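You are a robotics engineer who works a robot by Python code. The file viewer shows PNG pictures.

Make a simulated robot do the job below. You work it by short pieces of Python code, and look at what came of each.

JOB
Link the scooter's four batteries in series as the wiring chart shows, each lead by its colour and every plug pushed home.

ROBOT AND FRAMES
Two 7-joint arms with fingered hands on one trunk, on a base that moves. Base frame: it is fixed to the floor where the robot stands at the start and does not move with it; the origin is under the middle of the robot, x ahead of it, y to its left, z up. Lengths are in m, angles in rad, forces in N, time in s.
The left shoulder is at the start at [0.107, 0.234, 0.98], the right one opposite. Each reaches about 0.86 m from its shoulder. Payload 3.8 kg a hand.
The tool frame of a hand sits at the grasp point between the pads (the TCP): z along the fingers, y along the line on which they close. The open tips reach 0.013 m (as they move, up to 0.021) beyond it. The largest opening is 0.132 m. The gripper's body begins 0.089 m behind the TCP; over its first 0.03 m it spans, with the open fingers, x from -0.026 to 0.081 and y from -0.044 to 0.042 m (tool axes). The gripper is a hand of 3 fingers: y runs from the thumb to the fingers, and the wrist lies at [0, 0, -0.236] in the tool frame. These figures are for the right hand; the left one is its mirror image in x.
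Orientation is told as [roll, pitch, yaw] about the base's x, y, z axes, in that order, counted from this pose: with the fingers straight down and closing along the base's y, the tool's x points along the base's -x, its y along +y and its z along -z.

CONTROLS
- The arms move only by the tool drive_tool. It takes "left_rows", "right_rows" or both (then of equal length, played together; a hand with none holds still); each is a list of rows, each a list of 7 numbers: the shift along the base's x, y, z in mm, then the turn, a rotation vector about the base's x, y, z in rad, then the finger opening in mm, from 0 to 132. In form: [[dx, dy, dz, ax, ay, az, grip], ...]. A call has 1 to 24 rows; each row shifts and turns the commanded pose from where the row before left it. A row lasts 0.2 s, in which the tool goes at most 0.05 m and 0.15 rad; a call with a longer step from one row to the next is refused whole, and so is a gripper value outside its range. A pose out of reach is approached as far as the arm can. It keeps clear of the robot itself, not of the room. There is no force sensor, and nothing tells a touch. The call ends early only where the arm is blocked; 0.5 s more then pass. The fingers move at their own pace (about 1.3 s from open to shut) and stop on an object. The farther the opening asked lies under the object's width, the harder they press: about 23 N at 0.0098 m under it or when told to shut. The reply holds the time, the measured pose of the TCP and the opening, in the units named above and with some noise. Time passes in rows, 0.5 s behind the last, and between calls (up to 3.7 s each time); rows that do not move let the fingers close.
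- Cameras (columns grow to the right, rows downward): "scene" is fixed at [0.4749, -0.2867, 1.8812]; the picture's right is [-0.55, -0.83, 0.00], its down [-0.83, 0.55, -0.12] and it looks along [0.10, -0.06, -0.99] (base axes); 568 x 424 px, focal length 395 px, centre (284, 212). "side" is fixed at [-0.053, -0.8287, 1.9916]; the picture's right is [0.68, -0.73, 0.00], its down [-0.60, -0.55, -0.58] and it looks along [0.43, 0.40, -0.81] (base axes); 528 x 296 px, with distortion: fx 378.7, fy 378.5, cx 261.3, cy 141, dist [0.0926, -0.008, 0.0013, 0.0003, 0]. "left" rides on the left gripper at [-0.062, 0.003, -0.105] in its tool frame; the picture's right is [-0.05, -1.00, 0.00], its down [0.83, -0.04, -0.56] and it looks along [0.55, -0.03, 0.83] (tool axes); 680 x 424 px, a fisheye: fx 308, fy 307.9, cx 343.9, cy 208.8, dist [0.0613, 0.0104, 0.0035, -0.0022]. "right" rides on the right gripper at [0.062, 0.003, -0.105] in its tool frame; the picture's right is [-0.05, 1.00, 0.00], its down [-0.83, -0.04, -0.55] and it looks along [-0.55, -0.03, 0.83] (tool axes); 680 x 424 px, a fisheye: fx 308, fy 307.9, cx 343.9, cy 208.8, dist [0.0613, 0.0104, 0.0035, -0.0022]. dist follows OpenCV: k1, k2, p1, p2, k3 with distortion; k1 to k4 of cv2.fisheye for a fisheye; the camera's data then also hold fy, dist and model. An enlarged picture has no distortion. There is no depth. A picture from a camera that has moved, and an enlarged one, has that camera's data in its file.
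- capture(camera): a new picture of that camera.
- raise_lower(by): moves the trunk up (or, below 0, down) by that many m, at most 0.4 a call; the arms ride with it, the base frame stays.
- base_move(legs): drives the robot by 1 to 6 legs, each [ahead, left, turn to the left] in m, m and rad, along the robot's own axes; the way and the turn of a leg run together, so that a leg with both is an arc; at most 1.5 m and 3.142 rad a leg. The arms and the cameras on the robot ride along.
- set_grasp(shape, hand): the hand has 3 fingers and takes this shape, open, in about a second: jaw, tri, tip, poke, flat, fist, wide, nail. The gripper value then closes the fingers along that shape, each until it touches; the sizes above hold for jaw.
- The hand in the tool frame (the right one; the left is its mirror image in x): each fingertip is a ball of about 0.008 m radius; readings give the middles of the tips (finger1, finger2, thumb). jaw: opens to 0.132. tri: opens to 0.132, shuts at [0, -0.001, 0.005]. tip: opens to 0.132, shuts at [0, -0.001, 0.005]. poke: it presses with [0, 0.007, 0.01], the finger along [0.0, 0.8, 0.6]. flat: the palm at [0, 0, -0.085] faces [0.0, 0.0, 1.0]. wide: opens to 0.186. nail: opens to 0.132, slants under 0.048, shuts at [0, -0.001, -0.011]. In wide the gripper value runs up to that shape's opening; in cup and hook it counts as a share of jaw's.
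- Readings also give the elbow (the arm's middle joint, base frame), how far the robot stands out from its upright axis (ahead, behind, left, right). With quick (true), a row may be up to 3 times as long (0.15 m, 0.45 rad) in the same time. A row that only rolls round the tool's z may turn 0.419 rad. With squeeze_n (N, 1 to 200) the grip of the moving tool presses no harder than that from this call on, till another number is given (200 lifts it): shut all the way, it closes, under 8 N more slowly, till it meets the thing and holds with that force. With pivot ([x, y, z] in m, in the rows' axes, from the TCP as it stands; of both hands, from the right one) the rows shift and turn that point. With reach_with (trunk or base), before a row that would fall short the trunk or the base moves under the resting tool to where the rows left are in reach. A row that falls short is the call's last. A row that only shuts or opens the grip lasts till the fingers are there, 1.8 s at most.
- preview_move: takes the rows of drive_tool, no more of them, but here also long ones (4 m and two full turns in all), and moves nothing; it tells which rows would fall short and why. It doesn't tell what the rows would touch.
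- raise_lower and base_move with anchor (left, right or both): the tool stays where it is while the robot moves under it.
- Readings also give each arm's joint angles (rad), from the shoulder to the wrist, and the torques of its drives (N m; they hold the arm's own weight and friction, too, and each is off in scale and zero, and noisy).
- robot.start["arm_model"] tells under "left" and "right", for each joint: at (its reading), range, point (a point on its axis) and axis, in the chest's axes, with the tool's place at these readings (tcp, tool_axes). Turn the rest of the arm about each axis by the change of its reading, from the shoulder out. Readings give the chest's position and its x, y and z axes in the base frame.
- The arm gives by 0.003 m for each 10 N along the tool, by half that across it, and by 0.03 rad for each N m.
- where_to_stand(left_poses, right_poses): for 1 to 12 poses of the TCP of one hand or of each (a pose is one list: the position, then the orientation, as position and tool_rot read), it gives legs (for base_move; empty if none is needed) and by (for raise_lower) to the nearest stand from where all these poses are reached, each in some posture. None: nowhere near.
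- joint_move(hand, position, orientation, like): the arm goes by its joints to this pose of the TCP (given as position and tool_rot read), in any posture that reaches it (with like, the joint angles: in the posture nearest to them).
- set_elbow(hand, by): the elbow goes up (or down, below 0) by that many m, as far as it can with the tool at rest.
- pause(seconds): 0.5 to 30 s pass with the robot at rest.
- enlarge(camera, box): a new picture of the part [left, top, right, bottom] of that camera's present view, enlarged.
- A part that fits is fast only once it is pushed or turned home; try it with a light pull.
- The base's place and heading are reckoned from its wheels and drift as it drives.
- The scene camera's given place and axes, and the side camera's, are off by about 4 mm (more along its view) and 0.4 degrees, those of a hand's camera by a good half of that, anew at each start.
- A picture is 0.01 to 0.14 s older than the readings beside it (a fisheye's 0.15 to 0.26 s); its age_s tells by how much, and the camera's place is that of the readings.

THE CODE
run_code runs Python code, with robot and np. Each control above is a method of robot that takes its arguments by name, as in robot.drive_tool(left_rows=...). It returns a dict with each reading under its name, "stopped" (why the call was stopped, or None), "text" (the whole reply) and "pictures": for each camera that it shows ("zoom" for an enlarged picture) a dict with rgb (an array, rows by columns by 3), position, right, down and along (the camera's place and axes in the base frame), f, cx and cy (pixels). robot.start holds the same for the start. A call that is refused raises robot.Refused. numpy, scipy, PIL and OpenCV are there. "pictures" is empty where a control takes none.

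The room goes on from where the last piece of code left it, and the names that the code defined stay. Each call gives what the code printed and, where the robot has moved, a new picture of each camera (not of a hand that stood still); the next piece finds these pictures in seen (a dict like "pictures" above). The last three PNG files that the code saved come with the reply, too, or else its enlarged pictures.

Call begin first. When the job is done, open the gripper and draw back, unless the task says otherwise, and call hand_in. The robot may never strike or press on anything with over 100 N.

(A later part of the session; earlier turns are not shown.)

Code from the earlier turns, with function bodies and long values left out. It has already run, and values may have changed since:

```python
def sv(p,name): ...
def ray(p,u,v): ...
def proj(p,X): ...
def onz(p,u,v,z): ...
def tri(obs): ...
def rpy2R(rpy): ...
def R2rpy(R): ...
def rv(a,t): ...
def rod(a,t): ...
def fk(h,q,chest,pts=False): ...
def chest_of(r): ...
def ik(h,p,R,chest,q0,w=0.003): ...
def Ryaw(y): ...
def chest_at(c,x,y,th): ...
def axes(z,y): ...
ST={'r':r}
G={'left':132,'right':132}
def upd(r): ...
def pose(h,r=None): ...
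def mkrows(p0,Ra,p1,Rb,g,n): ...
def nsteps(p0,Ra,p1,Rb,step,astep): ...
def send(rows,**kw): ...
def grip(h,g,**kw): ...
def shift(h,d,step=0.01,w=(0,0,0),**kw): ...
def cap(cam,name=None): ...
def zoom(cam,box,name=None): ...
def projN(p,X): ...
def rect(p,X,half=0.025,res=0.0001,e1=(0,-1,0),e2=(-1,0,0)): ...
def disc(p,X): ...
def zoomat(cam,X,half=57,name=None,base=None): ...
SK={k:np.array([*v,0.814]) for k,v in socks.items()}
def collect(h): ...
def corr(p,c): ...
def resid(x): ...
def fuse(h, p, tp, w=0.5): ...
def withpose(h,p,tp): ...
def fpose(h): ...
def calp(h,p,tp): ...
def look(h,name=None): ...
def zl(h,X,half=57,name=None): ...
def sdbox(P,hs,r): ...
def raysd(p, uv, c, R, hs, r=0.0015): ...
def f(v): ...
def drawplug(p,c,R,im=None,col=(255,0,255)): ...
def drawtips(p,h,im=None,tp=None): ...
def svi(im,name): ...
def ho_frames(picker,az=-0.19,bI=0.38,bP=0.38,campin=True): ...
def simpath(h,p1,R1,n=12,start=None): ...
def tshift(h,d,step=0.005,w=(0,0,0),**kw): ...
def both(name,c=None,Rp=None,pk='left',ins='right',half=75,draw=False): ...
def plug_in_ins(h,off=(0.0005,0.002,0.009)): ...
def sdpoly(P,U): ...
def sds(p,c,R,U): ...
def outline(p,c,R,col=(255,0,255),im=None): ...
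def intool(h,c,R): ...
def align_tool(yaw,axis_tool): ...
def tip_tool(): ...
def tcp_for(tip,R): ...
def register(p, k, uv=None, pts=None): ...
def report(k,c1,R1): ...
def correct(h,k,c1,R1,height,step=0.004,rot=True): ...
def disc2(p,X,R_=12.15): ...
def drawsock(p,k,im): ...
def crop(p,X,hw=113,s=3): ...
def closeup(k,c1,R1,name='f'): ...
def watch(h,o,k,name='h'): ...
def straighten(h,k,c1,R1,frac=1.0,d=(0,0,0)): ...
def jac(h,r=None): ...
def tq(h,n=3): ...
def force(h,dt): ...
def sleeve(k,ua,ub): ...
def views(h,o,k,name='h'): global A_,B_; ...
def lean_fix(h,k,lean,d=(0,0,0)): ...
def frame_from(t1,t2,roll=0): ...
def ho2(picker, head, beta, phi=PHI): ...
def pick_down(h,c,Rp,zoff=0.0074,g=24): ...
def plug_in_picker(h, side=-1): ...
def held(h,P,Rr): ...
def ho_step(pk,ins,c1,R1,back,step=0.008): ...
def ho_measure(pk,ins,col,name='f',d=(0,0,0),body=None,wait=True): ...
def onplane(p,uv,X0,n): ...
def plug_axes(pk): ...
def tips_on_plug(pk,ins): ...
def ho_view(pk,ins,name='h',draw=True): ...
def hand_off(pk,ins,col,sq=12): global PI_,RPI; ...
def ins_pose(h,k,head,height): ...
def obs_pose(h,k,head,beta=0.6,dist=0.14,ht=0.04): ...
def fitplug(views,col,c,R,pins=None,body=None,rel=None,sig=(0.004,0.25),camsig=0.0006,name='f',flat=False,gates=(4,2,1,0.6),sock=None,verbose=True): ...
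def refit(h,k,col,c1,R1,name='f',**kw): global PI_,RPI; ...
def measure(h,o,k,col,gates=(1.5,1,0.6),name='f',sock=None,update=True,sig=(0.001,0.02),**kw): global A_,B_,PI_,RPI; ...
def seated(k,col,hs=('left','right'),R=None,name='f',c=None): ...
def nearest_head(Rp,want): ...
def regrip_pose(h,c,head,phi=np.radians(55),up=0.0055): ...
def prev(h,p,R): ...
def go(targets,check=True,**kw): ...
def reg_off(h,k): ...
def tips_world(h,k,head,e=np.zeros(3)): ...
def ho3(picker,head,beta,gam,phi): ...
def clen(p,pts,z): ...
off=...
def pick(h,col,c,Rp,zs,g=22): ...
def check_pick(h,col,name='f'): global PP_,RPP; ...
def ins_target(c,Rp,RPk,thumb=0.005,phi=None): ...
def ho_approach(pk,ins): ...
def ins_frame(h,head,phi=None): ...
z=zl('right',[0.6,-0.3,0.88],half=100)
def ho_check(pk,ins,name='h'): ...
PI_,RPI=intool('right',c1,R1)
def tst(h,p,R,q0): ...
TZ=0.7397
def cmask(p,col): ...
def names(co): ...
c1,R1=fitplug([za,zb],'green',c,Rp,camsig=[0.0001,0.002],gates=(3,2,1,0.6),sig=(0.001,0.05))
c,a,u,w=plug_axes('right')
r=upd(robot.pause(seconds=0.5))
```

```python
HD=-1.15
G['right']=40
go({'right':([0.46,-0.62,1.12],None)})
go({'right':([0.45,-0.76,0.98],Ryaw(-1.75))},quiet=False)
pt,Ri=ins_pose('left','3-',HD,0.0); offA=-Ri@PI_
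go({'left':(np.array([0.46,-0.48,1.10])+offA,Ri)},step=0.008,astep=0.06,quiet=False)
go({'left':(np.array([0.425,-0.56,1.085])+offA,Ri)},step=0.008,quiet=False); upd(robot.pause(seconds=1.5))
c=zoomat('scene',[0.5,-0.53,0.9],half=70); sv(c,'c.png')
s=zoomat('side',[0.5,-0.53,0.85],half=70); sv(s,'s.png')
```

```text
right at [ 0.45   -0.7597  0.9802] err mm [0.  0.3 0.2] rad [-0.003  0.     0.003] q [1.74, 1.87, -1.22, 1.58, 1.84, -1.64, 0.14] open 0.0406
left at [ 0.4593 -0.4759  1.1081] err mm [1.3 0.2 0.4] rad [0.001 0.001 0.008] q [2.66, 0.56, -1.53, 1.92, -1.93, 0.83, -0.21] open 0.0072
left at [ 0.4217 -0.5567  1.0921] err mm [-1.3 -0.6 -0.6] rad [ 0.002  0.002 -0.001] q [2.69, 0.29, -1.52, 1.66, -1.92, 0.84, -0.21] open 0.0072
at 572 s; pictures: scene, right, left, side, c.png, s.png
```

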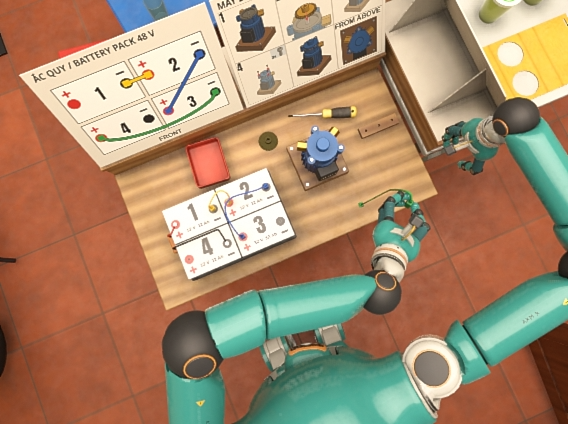

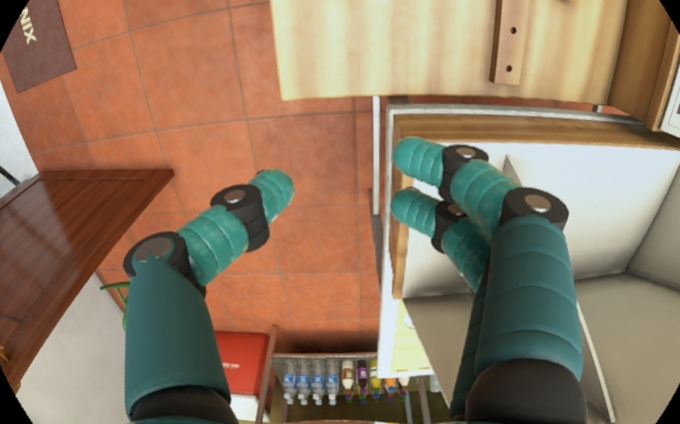

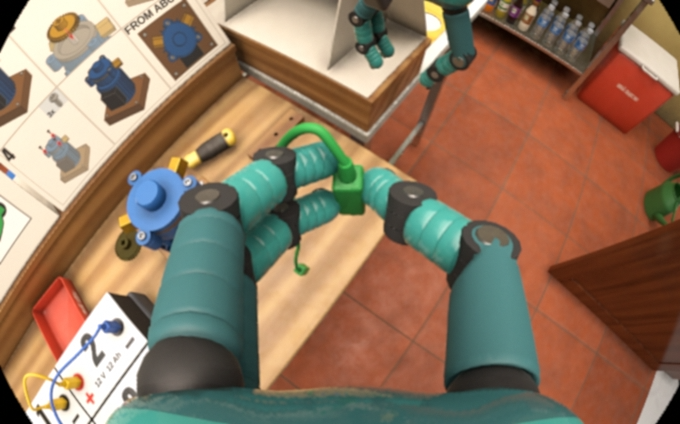

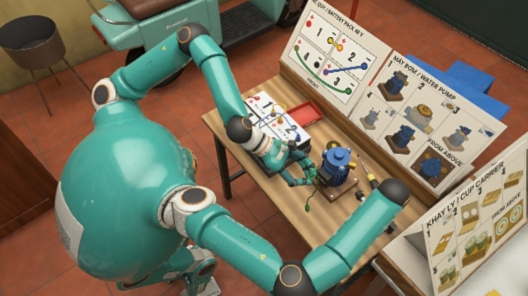

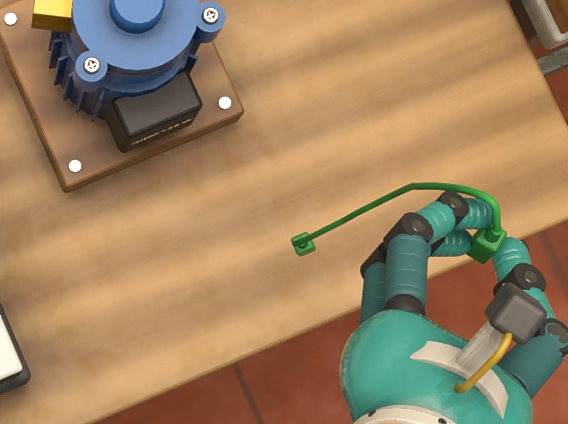

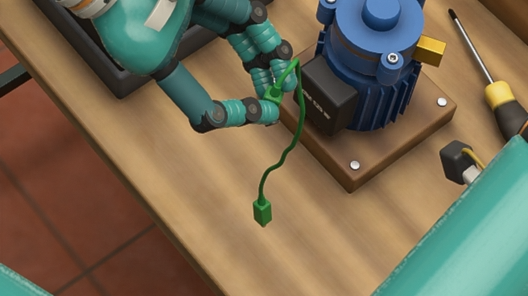

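```python
X,e=tri([(c,303,243),(s,262,211)]); print(X+off,e)
A0=held('left',PI_,RPI)[0]; print(A0)
dz=X[2]-0.023-TZ; print('gap',dz)
dx=0.485-(X+off)[0]
P1=A0+[dx,0,-dz+0.004]; print(P1)
go({'left':(P1+offA,Ri)},step=0.006); upd(robot.pause(seconds=0.5))
go({'left':(P1+[0.003,0.012,-0.012]+offA,Ri)},step=0.005)
go({'left':(P1+[0.02,0.07,-0.045]+offA,Ri)},step=0.008); upd(robot.pause(seconds=0.5))
c=zoomat('scene',[0.5,-0.5,0.85],half=70); sv(c,'c.png')
s=zoomat('side',[0.5,-0.5,0.85],half=70); sv(s,'s.png')
```

```text
[ 0.4743 -0.5528  0.791 ] [0.0018398547130582578, 0.001839854713058339]
[ 0.4238 -0.5605  1.0843]
gap 0.028261541966656756
[ 0.4345 -0.5605  1.0601]
at 581 s; pictures: scene, left, side, c.png, s.png
```

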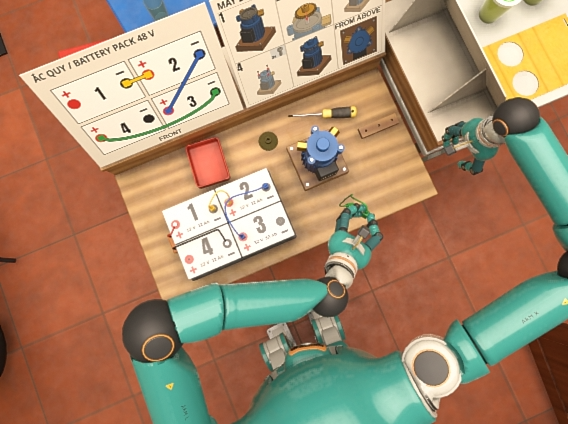

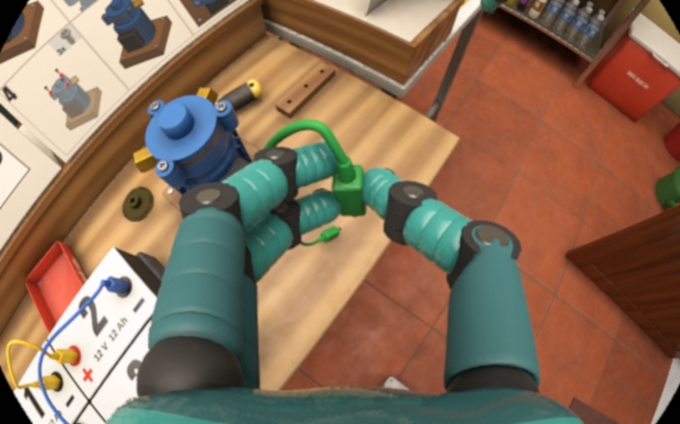

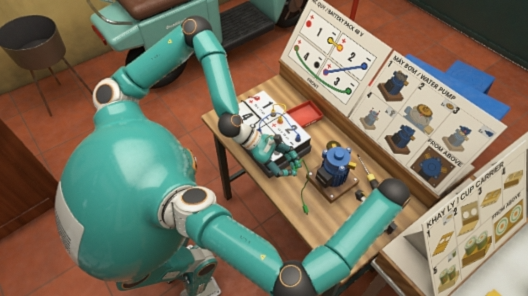

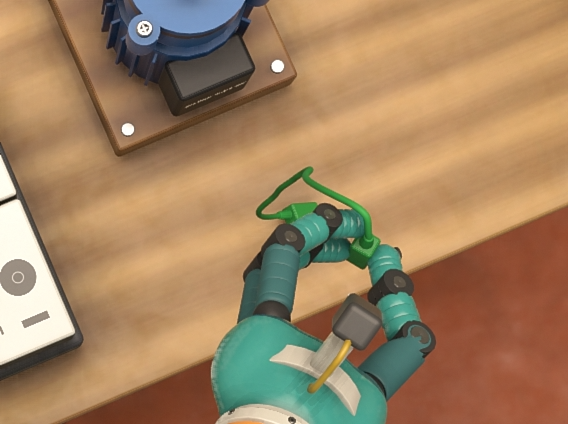

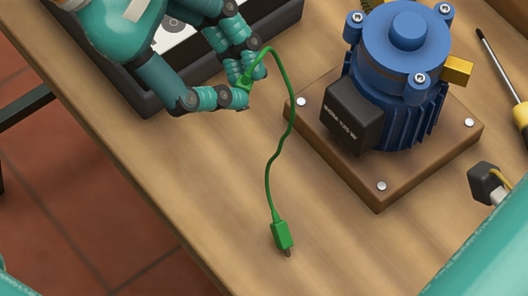

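```python
go({'left':(np.array([0.50,-0.41,0.965])+offA,Ri)},step=0.01)
go({'left':(np.array([0.54,-0.355,0.925])+offA,Ri)},step=0.01)
pt,Rt=ins_pose('left','3-',HD,0.035)
go({'left':(pt,Rt)},step=0.008,quiet=False)
go({'right':([0.42,-0.62,1.0],None)})
for P,yw in (((0.43,-0.44,0.88),0.6),((0.44,-0.42,0.88),0.5),((0.43,-0.43,0.87),0.7)): print(prev('right',np.array(P),Ryaw(yw)))
c=zoomat('scene',[0.53,-0.38,0.85],half=80); sv(c,'c.png')
s=zoomat('side',[0.53,-0.38,0.85],half=70); sv(s,'s.png')
```

```text
left at [ 0.555  -0.3282  0.9052] err mm [-1.1 -0.6  0.1] rad [ 0.001  0.005 -0.003] q [2.11, 0.92, -1.76, 2.25, -2.7, 0.73, -0.09] open 0.0063
every row is in reach
every row is in reach
every row is in reach
at 589 s; pictures: scene, right, left, side, c.png, s.png
```

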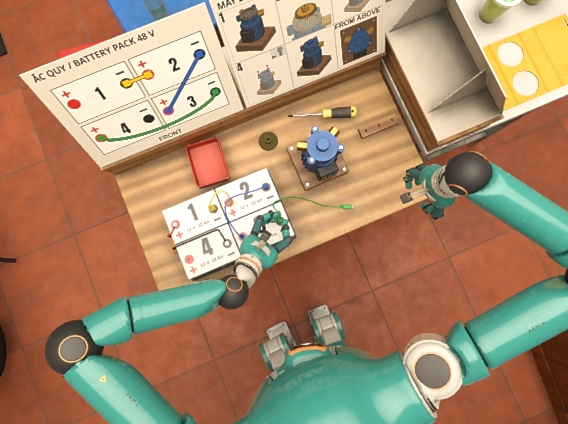

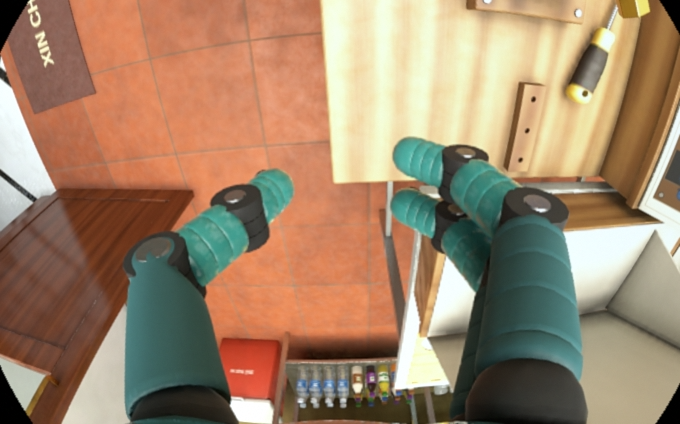

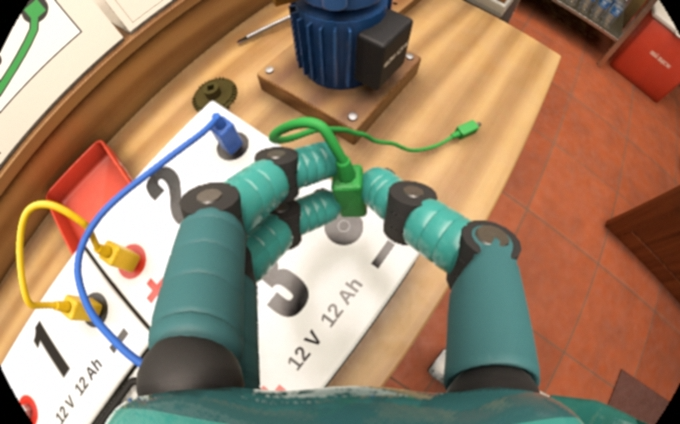

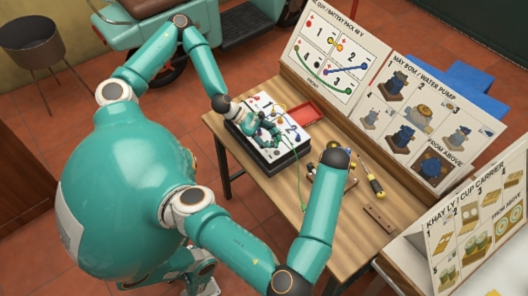

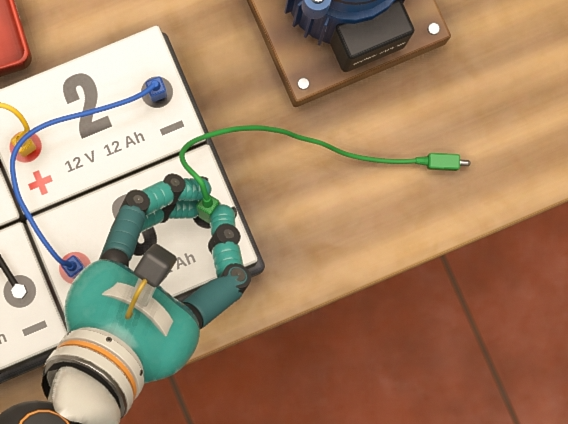

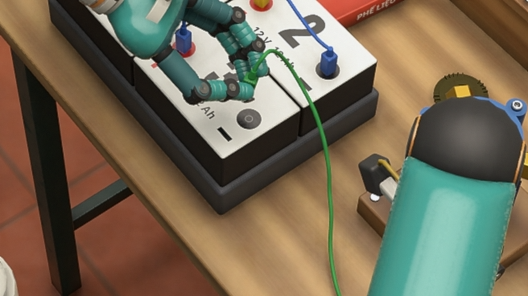

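```python
for hd,be,di,ht in ((0.9,0.55,0.14,0.06),(1.0,0.55,0.14,0.06),(1.1,0.5,0.14,0.05),(1.2,0.5,0.14,0.05),(0.75,0.6,0.13,0.06)):
    po,Ro=obs_pose('right','3-',hd,be,di,ht); print(hd,be,po,prev('right',po,Ro)[:150])
```

```text
0.9 0.55 [ 0.4711 -0.4412  0.8996] every row is in reach
1.0 0.55 [ 0.4825 -0.4494  0.8996] every row is in reach
1.1 0.5 [ 0.4946 -0.4563  0.8896] every row is in reach
1.2 0.5 [ 0.5074 -0.462   0.8896] every row is in reach
0.75 0.6 [ 0.463  -0.4202  0.8996] every row is in reach
at 589 s; pictures: scene, side
```

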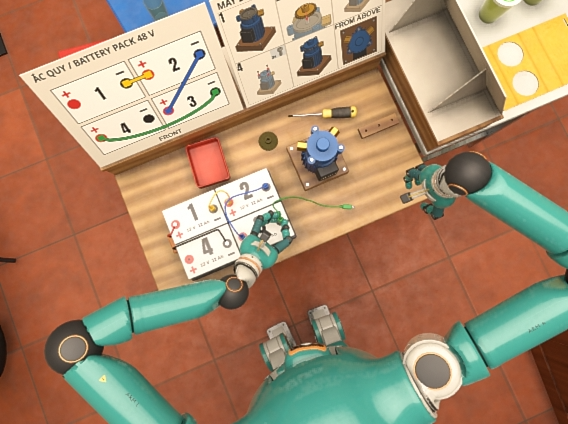

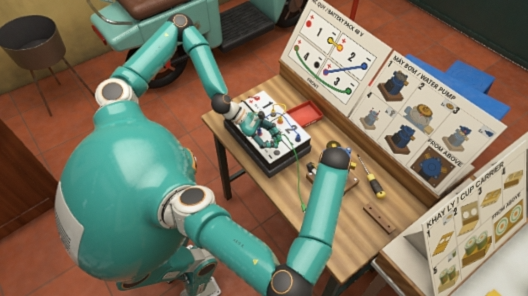

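```python
po,Ro=obs_pose('right','3-',0.9,0.5,0.14,0.05)
go({'right':(po+[-0.01,-0.04,0.06],Ro)}); go({'right':(po,Ro)},step=0.015,quiet=False)
pt,Rt=ins_pose('left','3-',HD,0.012)
go({'left':(pt,Rt)},step=0.006)
c1,R1=measure('left','right','3-','green',gates=(2.5,1.5,1,0.6),sig=(0.002,0.05))
tips_world('left','3-',HD)
z=zl('right',SK['3+']+[0,-0.02,0.05],half=57); sv(z,'r.png')
```

```text
Traceback (most recent call last):
  File "code154", line 2, in <module>
    go({'right':(po+[-0.01,-0.04,0.06],Ro)}); go({'right':(po,Ro)},step=0.015,quiet=False)
                                              ~~^^^^^^^^^^^^^^^^^^^^^^^^^^^^^^^^^^^^^^^^^^
  File "code80", line 10, in go
    if 'every row' not in t: raise RuntimeError(h+': '+t)
                             ^^^^^^^^^^^^^^^^^^^^^^^^^^^^
RuntimeError: right: right hand would fall short: row 3 (row 3: joint 3, 5 at its end (1 is at the shoulder); short by 0.014 m and 0.0 rad; another posture of the arm reaches the last pose; with reach_with the robot looks for a place from which the rows are in reach)
at 591 s; pictures: scene, right, side
```

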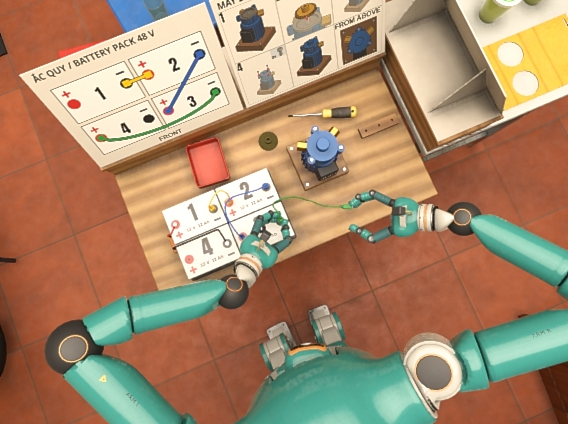

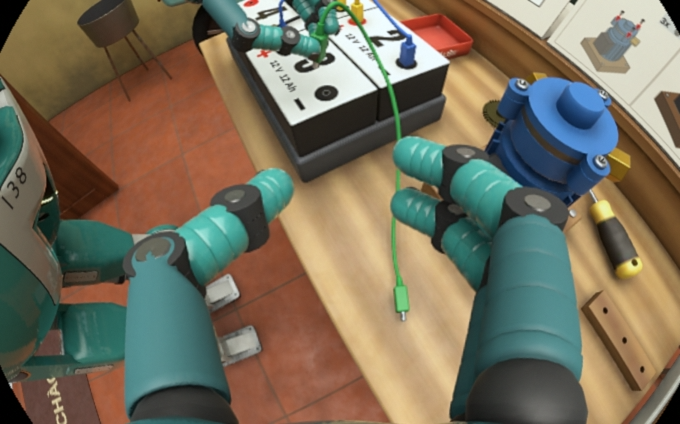

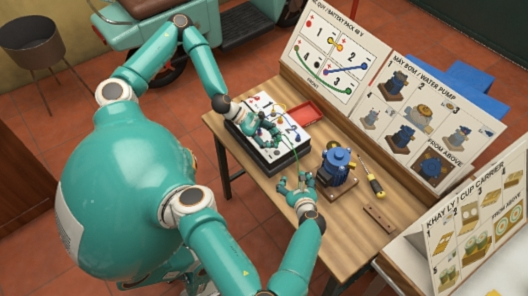

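```python
print(ST['r']['right_joint angles'],ST['r']['right_elbow'])
for hd,be,di,ht in ((0.9,0.55,0.14,0.06),(0.9,0.6,0.13,0.065),(0.8,0.55,0.14,0.06),(0.8,0.5,0.14,0.07),(1.0,0.6,0.13,0.065),(0.9,0.5,0.125,0.075)):
    po,Ro=obs_pose('right','3-',hd,be,di,ht); print(hd,be,po,prev('right',po,Ro)[:130])
```

```text
[1.887, 2.14, -1.831, 2.321, 2.882, -0.485, 0.024] [0.0679, -0.7105, 1.187]
0.9 0.55 [ 0.4711 -0.4412  0.8996] every row is in reach
0.9 0.6 [ 0.4773 -0.4334  0.9046] every row is in reach
0.8 0.55 [ 0.4606 -0.432   0.8996] every row is in reach
0.8 0.5 [ 0.4606 -0.432   0.9096] every row is in reach
1.0 0.6 [ 0.4879 -0.441   0.9046] every row is in reach
0.9 0.5 [ 0.4804 -0.4295  0.9146] every row is in reach
at 591 s; pictures: scene, side
```

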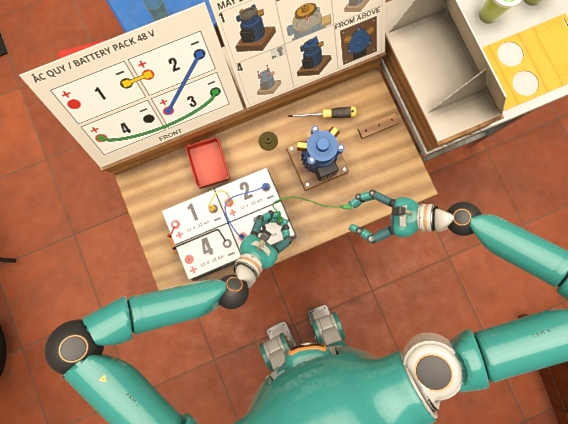

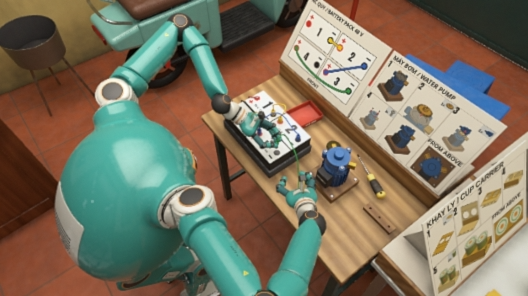

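```python
po,Ro=obs_pose('right','3-',0.85,0.62,0.13,0.062)
go({'right':(po,Ro)},step=0.015,quiet=False)
pt,Rt=ins_pose('left','3-',HD,0.012)
go({'left':(pt,Rt)},step=0.006)
c1,R1=measure('left','right','3-','green',gates=(2.5,1.5,1,0.6),sig=(0.002,0.05))
tips_world('left','3-',HD)
z=zl('right',SK['3+']+[0,-0.02,0.05],half=57); sv(z,'r.png')
```

```text
right at [ 0.4718 -0.4278  0.9018] err mm [-0.6  1.4  0.1] rad [ 0.009 -0.003  0.003] q [1.7, 1.95, -1.69, 2.46, 2.18, -0.18, 0.76] open 0.0406
  disc n 171 of 175 res 0.03
  reg 3- [ 0.06 -0.01  0.03]
  disc n 86 of 86 res 0.03
  reg 3- [-1.29 -0.05 -0.14]
fit pts [62, 100] cost 25.7 sd mm [0.25 0.25 0.34] rad [0.012 0.006 0.006] cam shift [-0.2 -0.  -0.2  0.2  0.   0.2]
tip-socket mm [-4.39  2.1  10.88] axis [-0.191  0.067 -0.979] tilt deg 11.7
in hand [ 5.1 -0.3  8.3] [ 0.87  -0.176  0.46 ] 0.0063 tq [16.27, 4.03, 7.81, -0.61, -0.59, -0.09, -0.22] tcp [ 0.5579 -0.3275  0.882 ]
[[-0.0123, 0.0116, 0.0055], [0.0114, 0.0096, 0.0055], [0.0001, -0.013, 0.0046]]
tips (height, along, left) mm [[49.4, 7.9, 12.8], [30.2, -6.1, 11.4], [39.2, -0.1, -11.5]]
at 595 s; pictures: scene, right, left, side, f.png, r.png
```

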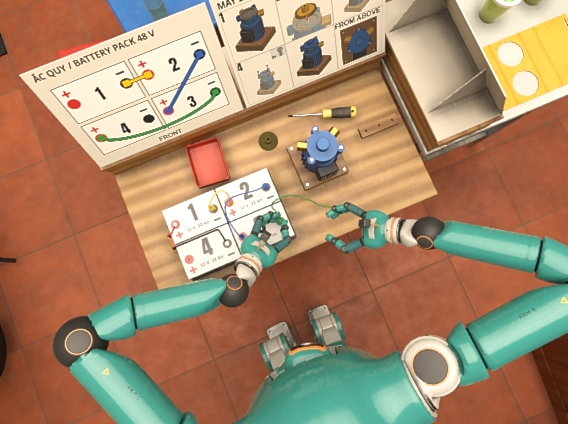

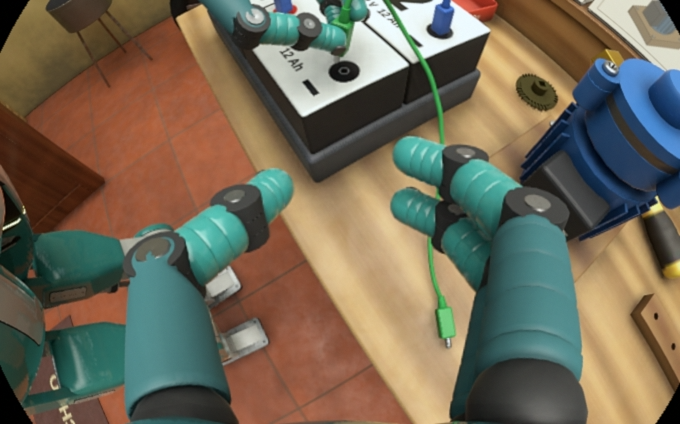

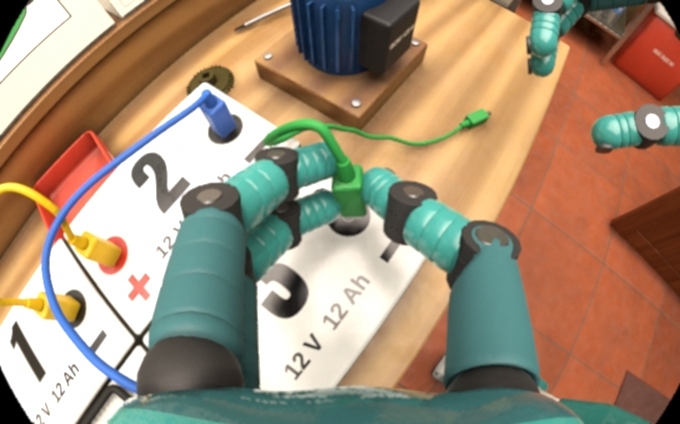

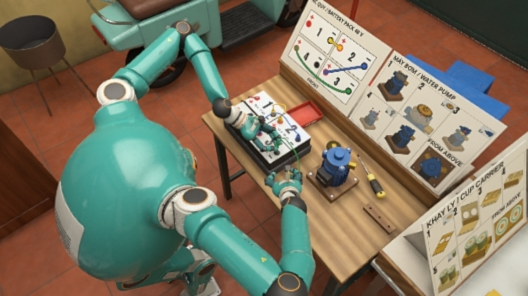

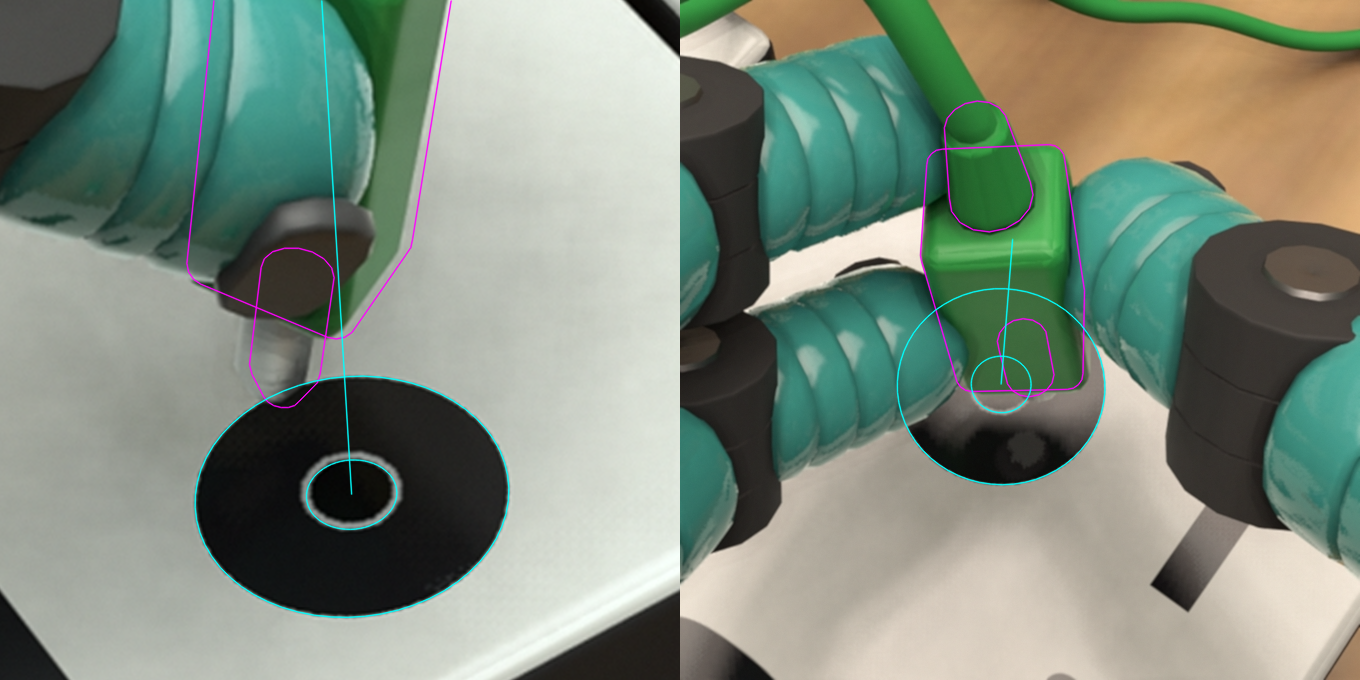

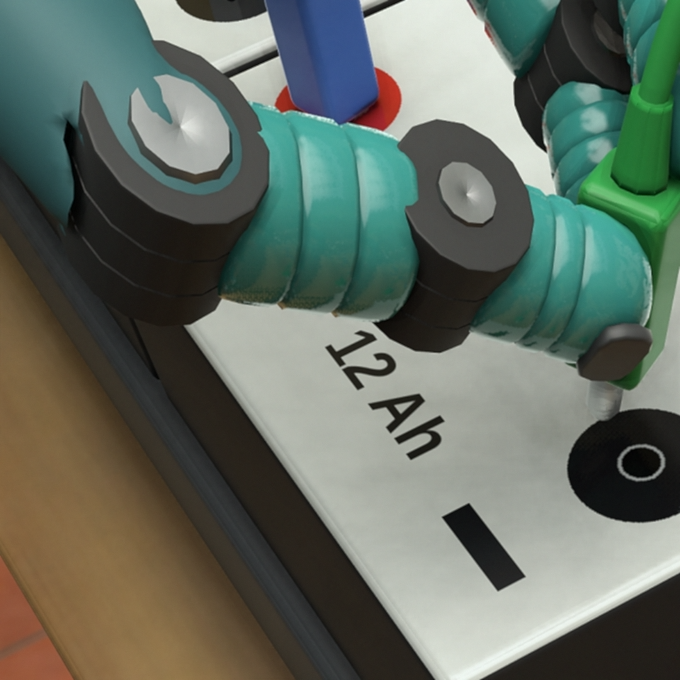

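```python
c1,R1=refit('left','3-','green',c1,R1,pins={0:[(237,325),(236,360),(312,345),(308,374),(272,403)]})
for hd in (-1.15,-1.05,-0.95):
    pt,Rt=ins_pose('left','3-',hd,0.010); print(hd,pt,Rt[:,2],prev('left',pt,Rt)[:120])
    pt,Rt=ins_pose('left','3-',hd,-0.018); print('   low',prev('left',pt,Rt)[:120],tst('left',pt,Rt,np.array(ST['r']['left_joint angles'])))
    pt,Rt=ins_pose('left','3-',hd,-0.010)
    for nm,t in (('knuckle',[0.024,0.06,-0.05]),('link',[0.024,0.05,-0.08]),('palm',[0.028,0.044,-0.10]),('palm2',[0.028,0.044,-0.13]),('box',[0.056,0.02,-0.095]),('box2',[0.056,0.02,-0.13])):
        print('     ',nm,((pt+Rt@np.array(t)-SK['3+'])*1000).round(0))
```

```text
fit pts [66, 100] cost 26.2 sd mm [0.17 0.17 0.26] rad [0.015 0.005 0.003] cam shift [ 0.  -0.2 -0.1 -0.   0.2  0.1]
tip-socket mm [-5.13  2.55 11.2 ] axis [-0.213  0.082 -0.974] tilt deg 13.2
in hand [ 5.1 -0.4  8. ] [ 0.879 -0.19   0.438]
-1.15 [ 0.555  -0.3276  0.8805] [ 0.458  -0.7736 -0.4379] every row is in reach
   low every row is in reach [0.86, 0.46, -0.71, 2.22, -2.86, 1.08, -1.37] e0.0001 m0.00
      knuckle [  6. -27.  33.]
      link [-17.  -8.  44.]
      palm [-32.   7.  48.]
      palm2 [-45.  30.  62.]
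      box [-52.   6.  17.]
      box2 [-68.  33.  32.]
-1.05 [ 0.5546 -0.3279  0.8805] [ 0.533  -0.724  -0.4379] left hand would fall short: row 3 (row 3: joint 5 at its end (1 is at the shoulder); short by 0.001 m and 0.07 rad; anot
   low left hand would fall short: row 3 (row 3: joint 5 at its end (1 is at the shoulder); short by 0.009 m and 0.07 rad; anot [0.75, 0.3, -0.57, 2.22, -2.86, 1.18, -1.55] e0.0212 m0.00
      knuckle [ -2. -25.  33.]
      link [-27.  -8.  44.]
      palm [-43.   5.  48.]
      palm2 [-59.  27.  62.]
      box [-63.   3.  17.]
      box2 [-81.  28.  32.]
-0.95 [ 0.5543 -0.3283  0.8805] [ 0.6026 -0.6672 -0.4379] left hand would fall short: row 3 (row 3: joint 5 at its end (1 is at the shoulder); short by 0.002 m and 0.105 rad; ano
   low left hand would fall short: row 2, 3 (row 2: joint 5 at its end (1 is at the shoulder); short by 0.004 m and 0.052 rad;  [1.53, 0.73, -1.29, 2.25, -2.86, 1.23, -0.48] e0.0412 m0.00
      knuckle [-11. -23.  33.]
      link [-37.  -9.  44.]
      palm [-54.   2.  48.]
      palm2 [-72.  23.  62.]
      box [-73.  -2.  17.]
      box2 [-94.  21.  32.]
at 595 s; pictures: scene, side, f.png
```

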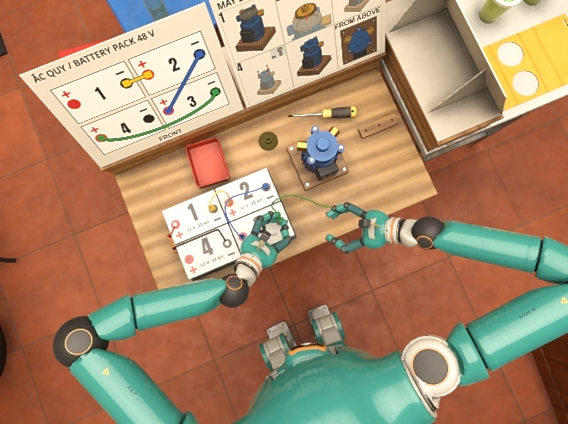

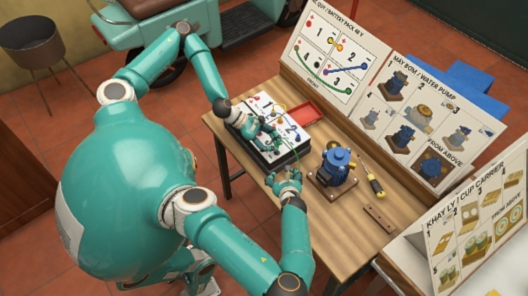

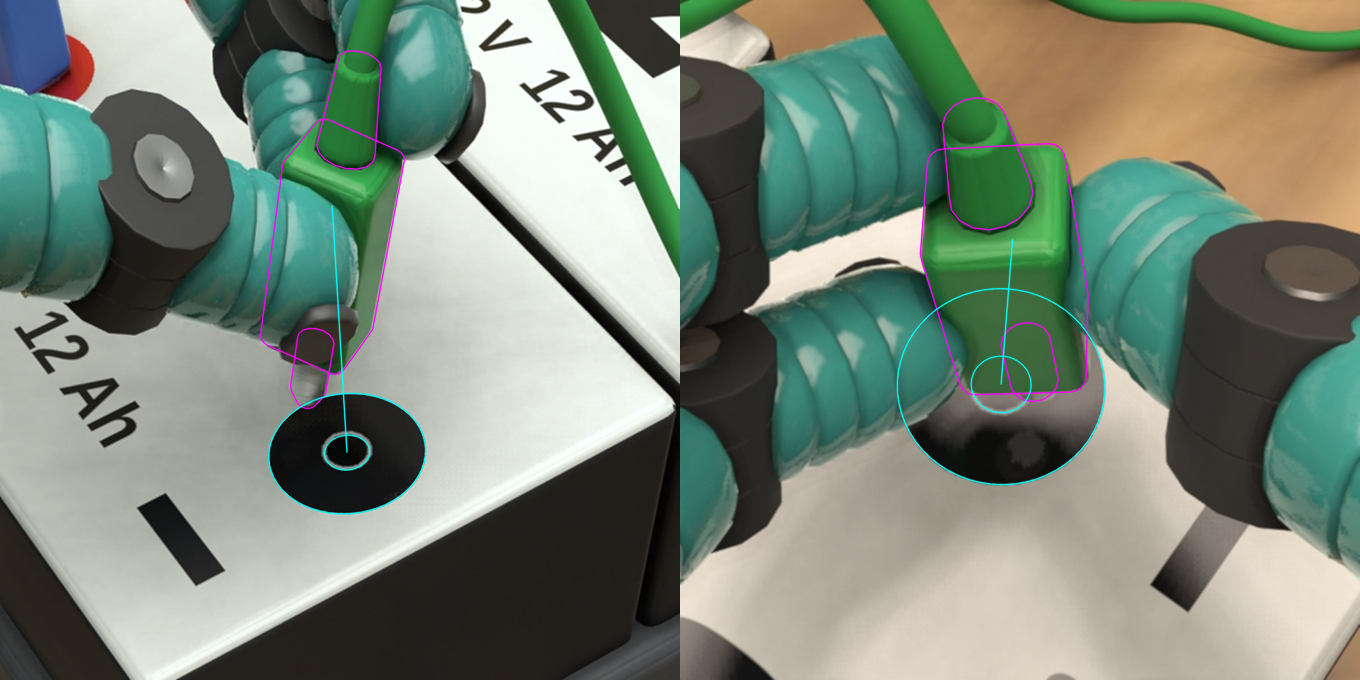

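```python
HD=-1.18
shift('left',[0,0,0.006],step=0.003)
pt,Rt=ins_pose('left','3-',HD,0.014)
go({'left':(pt,Rt)},step=0.004,astep=0.04,quiet=False)
pt,Rt=ins_pose('left','3-',HD,0.008)
go({'left':(pt,Rt)},step=0.003,quiet=False)
c1,R1=measure('left','right','3-','green',gates=(2.5,1.5,1,0.6),sig=(0.002,0.05))
tips_world('left','3-',HD)
s=zoomat('side',SK['3+']+[0,-0.02,0.04],half=44); sv(s,'s.png')
z=zl('left',SK['3+']+[0,0,0.04],half=100); sv(z,'l.png')
```

```text
left at [ 0.5547 -0.3277  0.8844] err mm [-0.5 -0.2 -0. ] rad [-0.002 -0.001  0.005] q [1.28, 0.78, -1.06, 2.28, -2.86, 1.0, -0.83] open 0.0063
left at [ 0.5541 -0.3266  0.8789] err mm [-1.   0.9  0.5] rad [-0.002 -0.002 -0.003] q [1.25, 0.77, -1.05, 2.27, -2.87, 0.98, -0.86] open 0.0063
  disc n 161 of 161 res 0.03
  reg 3- [ 0.04 -0.07 -0.03]
  disc n 106 of 106 res 0.03
  reg 3- [-0.9  -1.17  0.22]
fit pts [105, 101] cost 20.1 sd mm [0.27 0.25 0.35] rad [0.012 0.006 0.005] cam shift [ 0.1 -0.4 -0.1 -0.1  0.4  0.1]
tip-socket mm [-2.3  -0.39  8.33] axis [-0.014  0.007 -1.   ] tilt deg 0.9
in hand [ 5.5 -0.6  8.3] [ 0.883 -0.201  0.425] 0.0063 tq [14.11, 4.29, 7.34, 2.0, -0.71, -0.64, -0.22] tcp [ 0.5541 -0.3267  0.8791]
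[[-0.0123, 0.0116, 0.0055], [0.0123, 0.0114, 0.0056], [0.0001, -0.013, 0.0046]]
tips (height, along, left) mm [[50.1, 4.2, 8.1], [28.4, -6.7, 11.9], [34.9, -1.7, -14.1]]
at 598 s; pictures: scene, left, side, f.png, s.png, l.png
```

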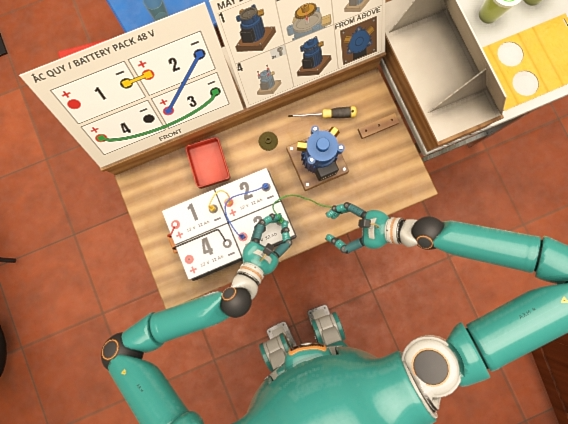

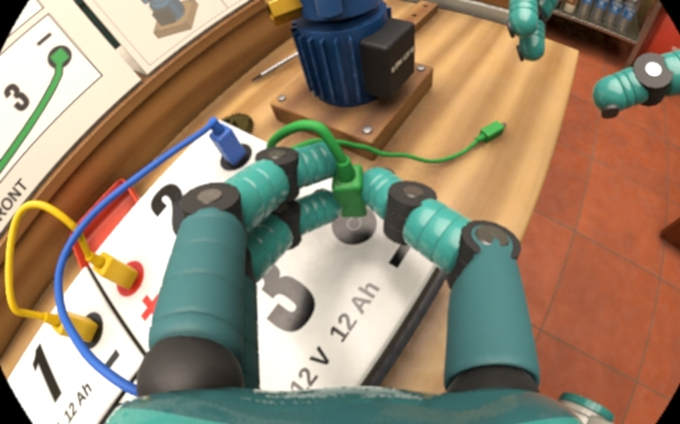

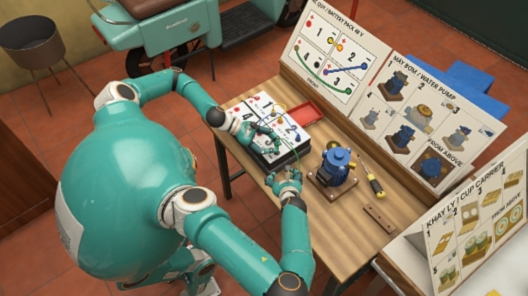

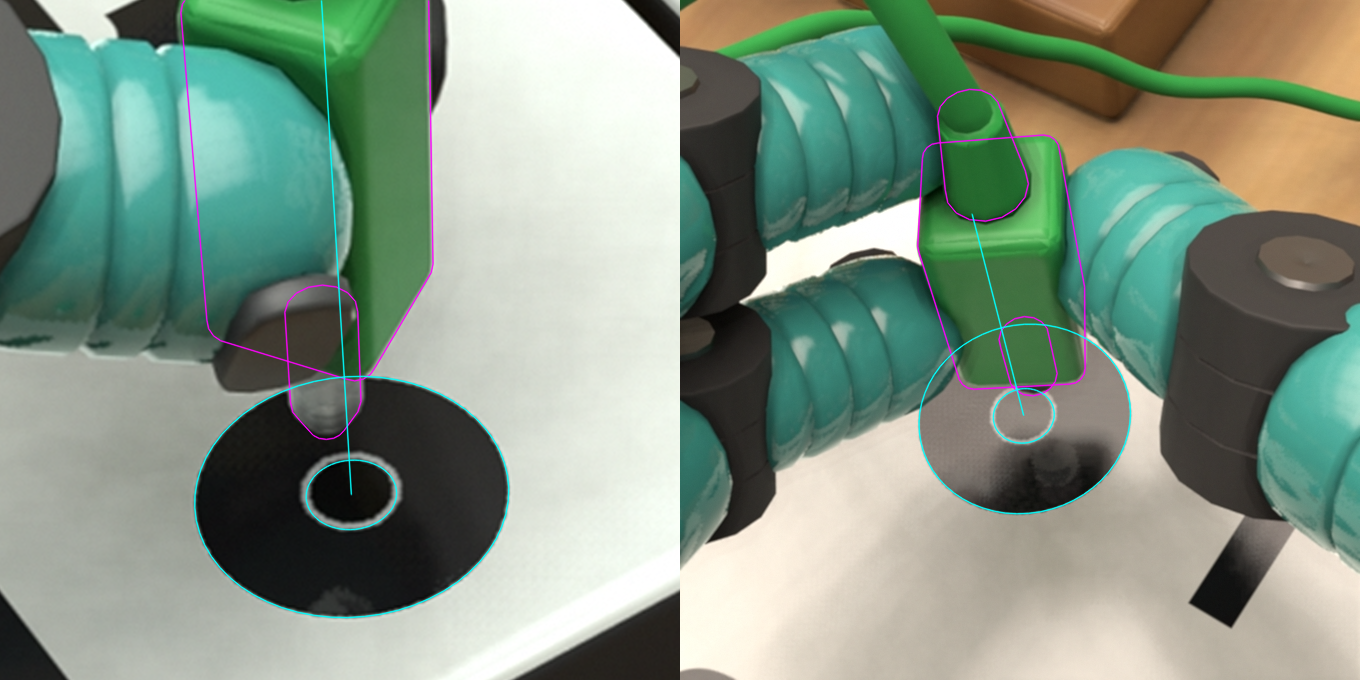

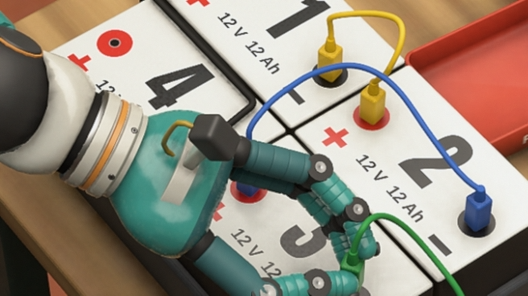

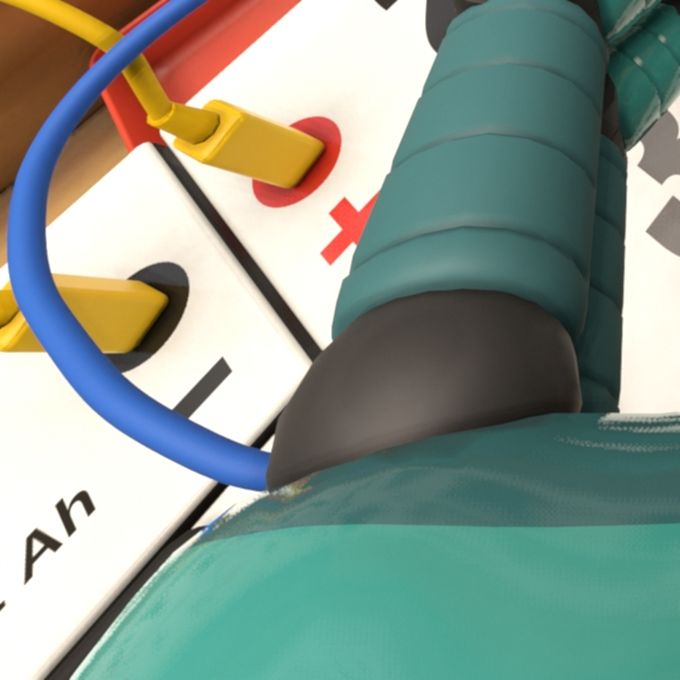

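```python
correct('left','3-',c1,R1,0.003,step=0.003,rot=False)
c1,R1=measure('left','right','3-','green',gates=(1.5,1,0.6),sig=(0.002,0.03))
tips_world('left','3-',HD); print(ST['r']['left_elbow'],ST['r']['left_joint angles'])
c=zoomat('scene',SK['3+']+[-0.01,-0.03,0.04],half=48); sv(c,'c.png')
```

```text
disc n 145 of 145 res 0.04
  reg 3- [0.07 0.02 0.06]
  disc n 81 of 81 res 0.03
  reg 3- [-0.59 -0.04 -0.16]
fit pts [101, 100] cost 23.2 sd mm [0.27 0.25 0.36] rad [0.012 0.006 0.004] cam shift [ 0.1 -0.4 -0.1 -0.1  0.4  0.1]
tip-socket mm [0.81 0.09 2.19] axis [-0.016  0.009 -1.   ] tilt deg 1.1
in hand [ 5.4 -0.7  7.9] [ 0.885 -0.2    0.421] 0.0063 tq [13.91, 3.86, 7.25, 2.17, -0.62, -0.67, -0.2] tcp [ 0.5572 -0.3277  0.8731]
[[-0.0123, 0.0116, 0.0055], [0.0123, 0.0114, 0.0056], [0.0001, -0.013, 0.0046]]
tips (height, along, left) mm [[44.1, 6.3, 10.5], [22.4, -4.6, 14.3], [28.9, 0.3, -11.7]]
[0.4921, 0.1507, 0.9242] [1.215, 0.761, -1.026, 2.253, -2.868, 0.967, -0.895]
at 600 s; pictures: scene, left, side, f.png, c.png
```

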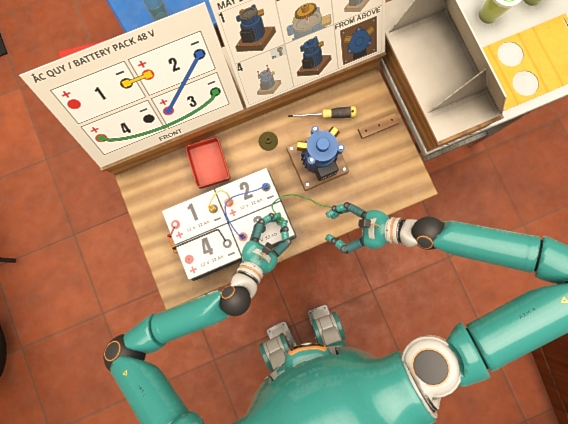

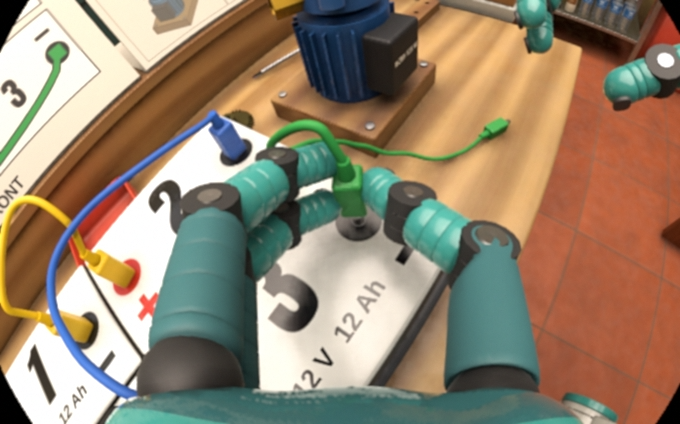

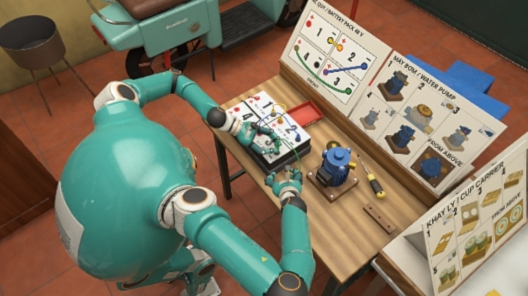

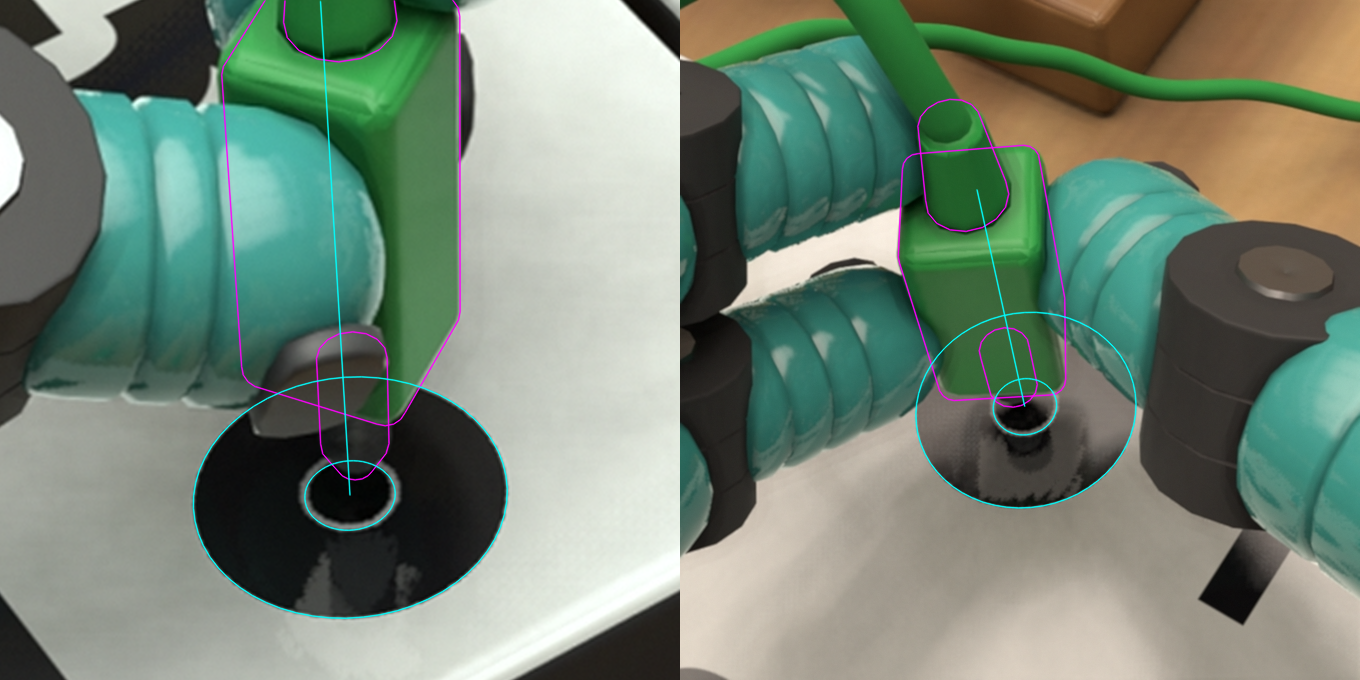

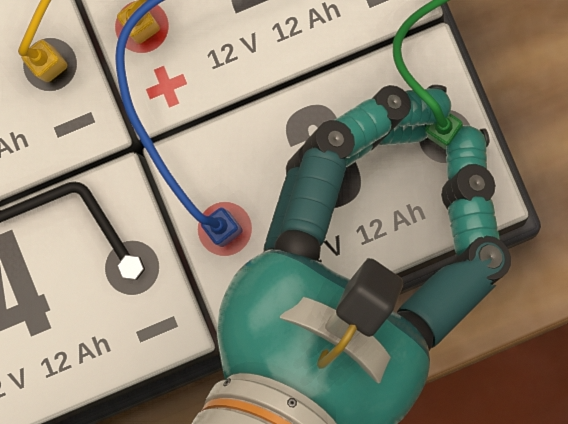

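```python
lean_fix('left','3-',(0.012,-0.007),d=(-0.0007,-0.0001,0))
shift('left',[0,0,-0.0065],step=0.002)
c1,R1=measure('left','right','3-','green',gates=(1.5,1,0.6),sig=(0.002,0.05))
tips_world('left','3-',HD); print(ST['r']['left_elbow'],ST['r']['left_joint angles'])
```

```text
disc n 125 of 126 res 0.04
  reg 3- [ 0.32 -0.28 -0.01]
  disc n 74 of 75 res 0.04
  reg 3- [-0.66 -0.3  -0.08]
fit pts [93, 101] cost 18.9 sd mm [0.26 0.25 0.33] rad [0.013 0.005 0.004] cam shift [ 0.2 -0.4 -0.1 -0.2  0.4  0.1]
tip-socket mm [-0.05  0.09 -3.06] axis [-0.002 -0.015 -1.   ] tilt deg 0.9
in hand [ 5.7 -0.7  8.3] [ 0.872 -0.211  0.442] 0.0063 tq [10.89, 3.86, 4.66, 1.59, 0.13, -0.1, -0.23] tcp [ 0.5558 -0.3267  0.8682]
[[-0.0123, 0.0116, 0.0055], [0.0123, 0.0114, 0.0056], [0.0001, -0.013, 0.0046]]
tips (height, along, left) mm [[39.4, 4.8, 9.5], [17.7, -6.0, 13.6], [23.9, -1.1, -12.5]]
[0.4685, 0.1472, 0.8935] [1.098, 0.691, -0.923, 2.246, -2.861, 0.993, -1.047]
at 602 s; pictures: scene, left, side, f.png
```

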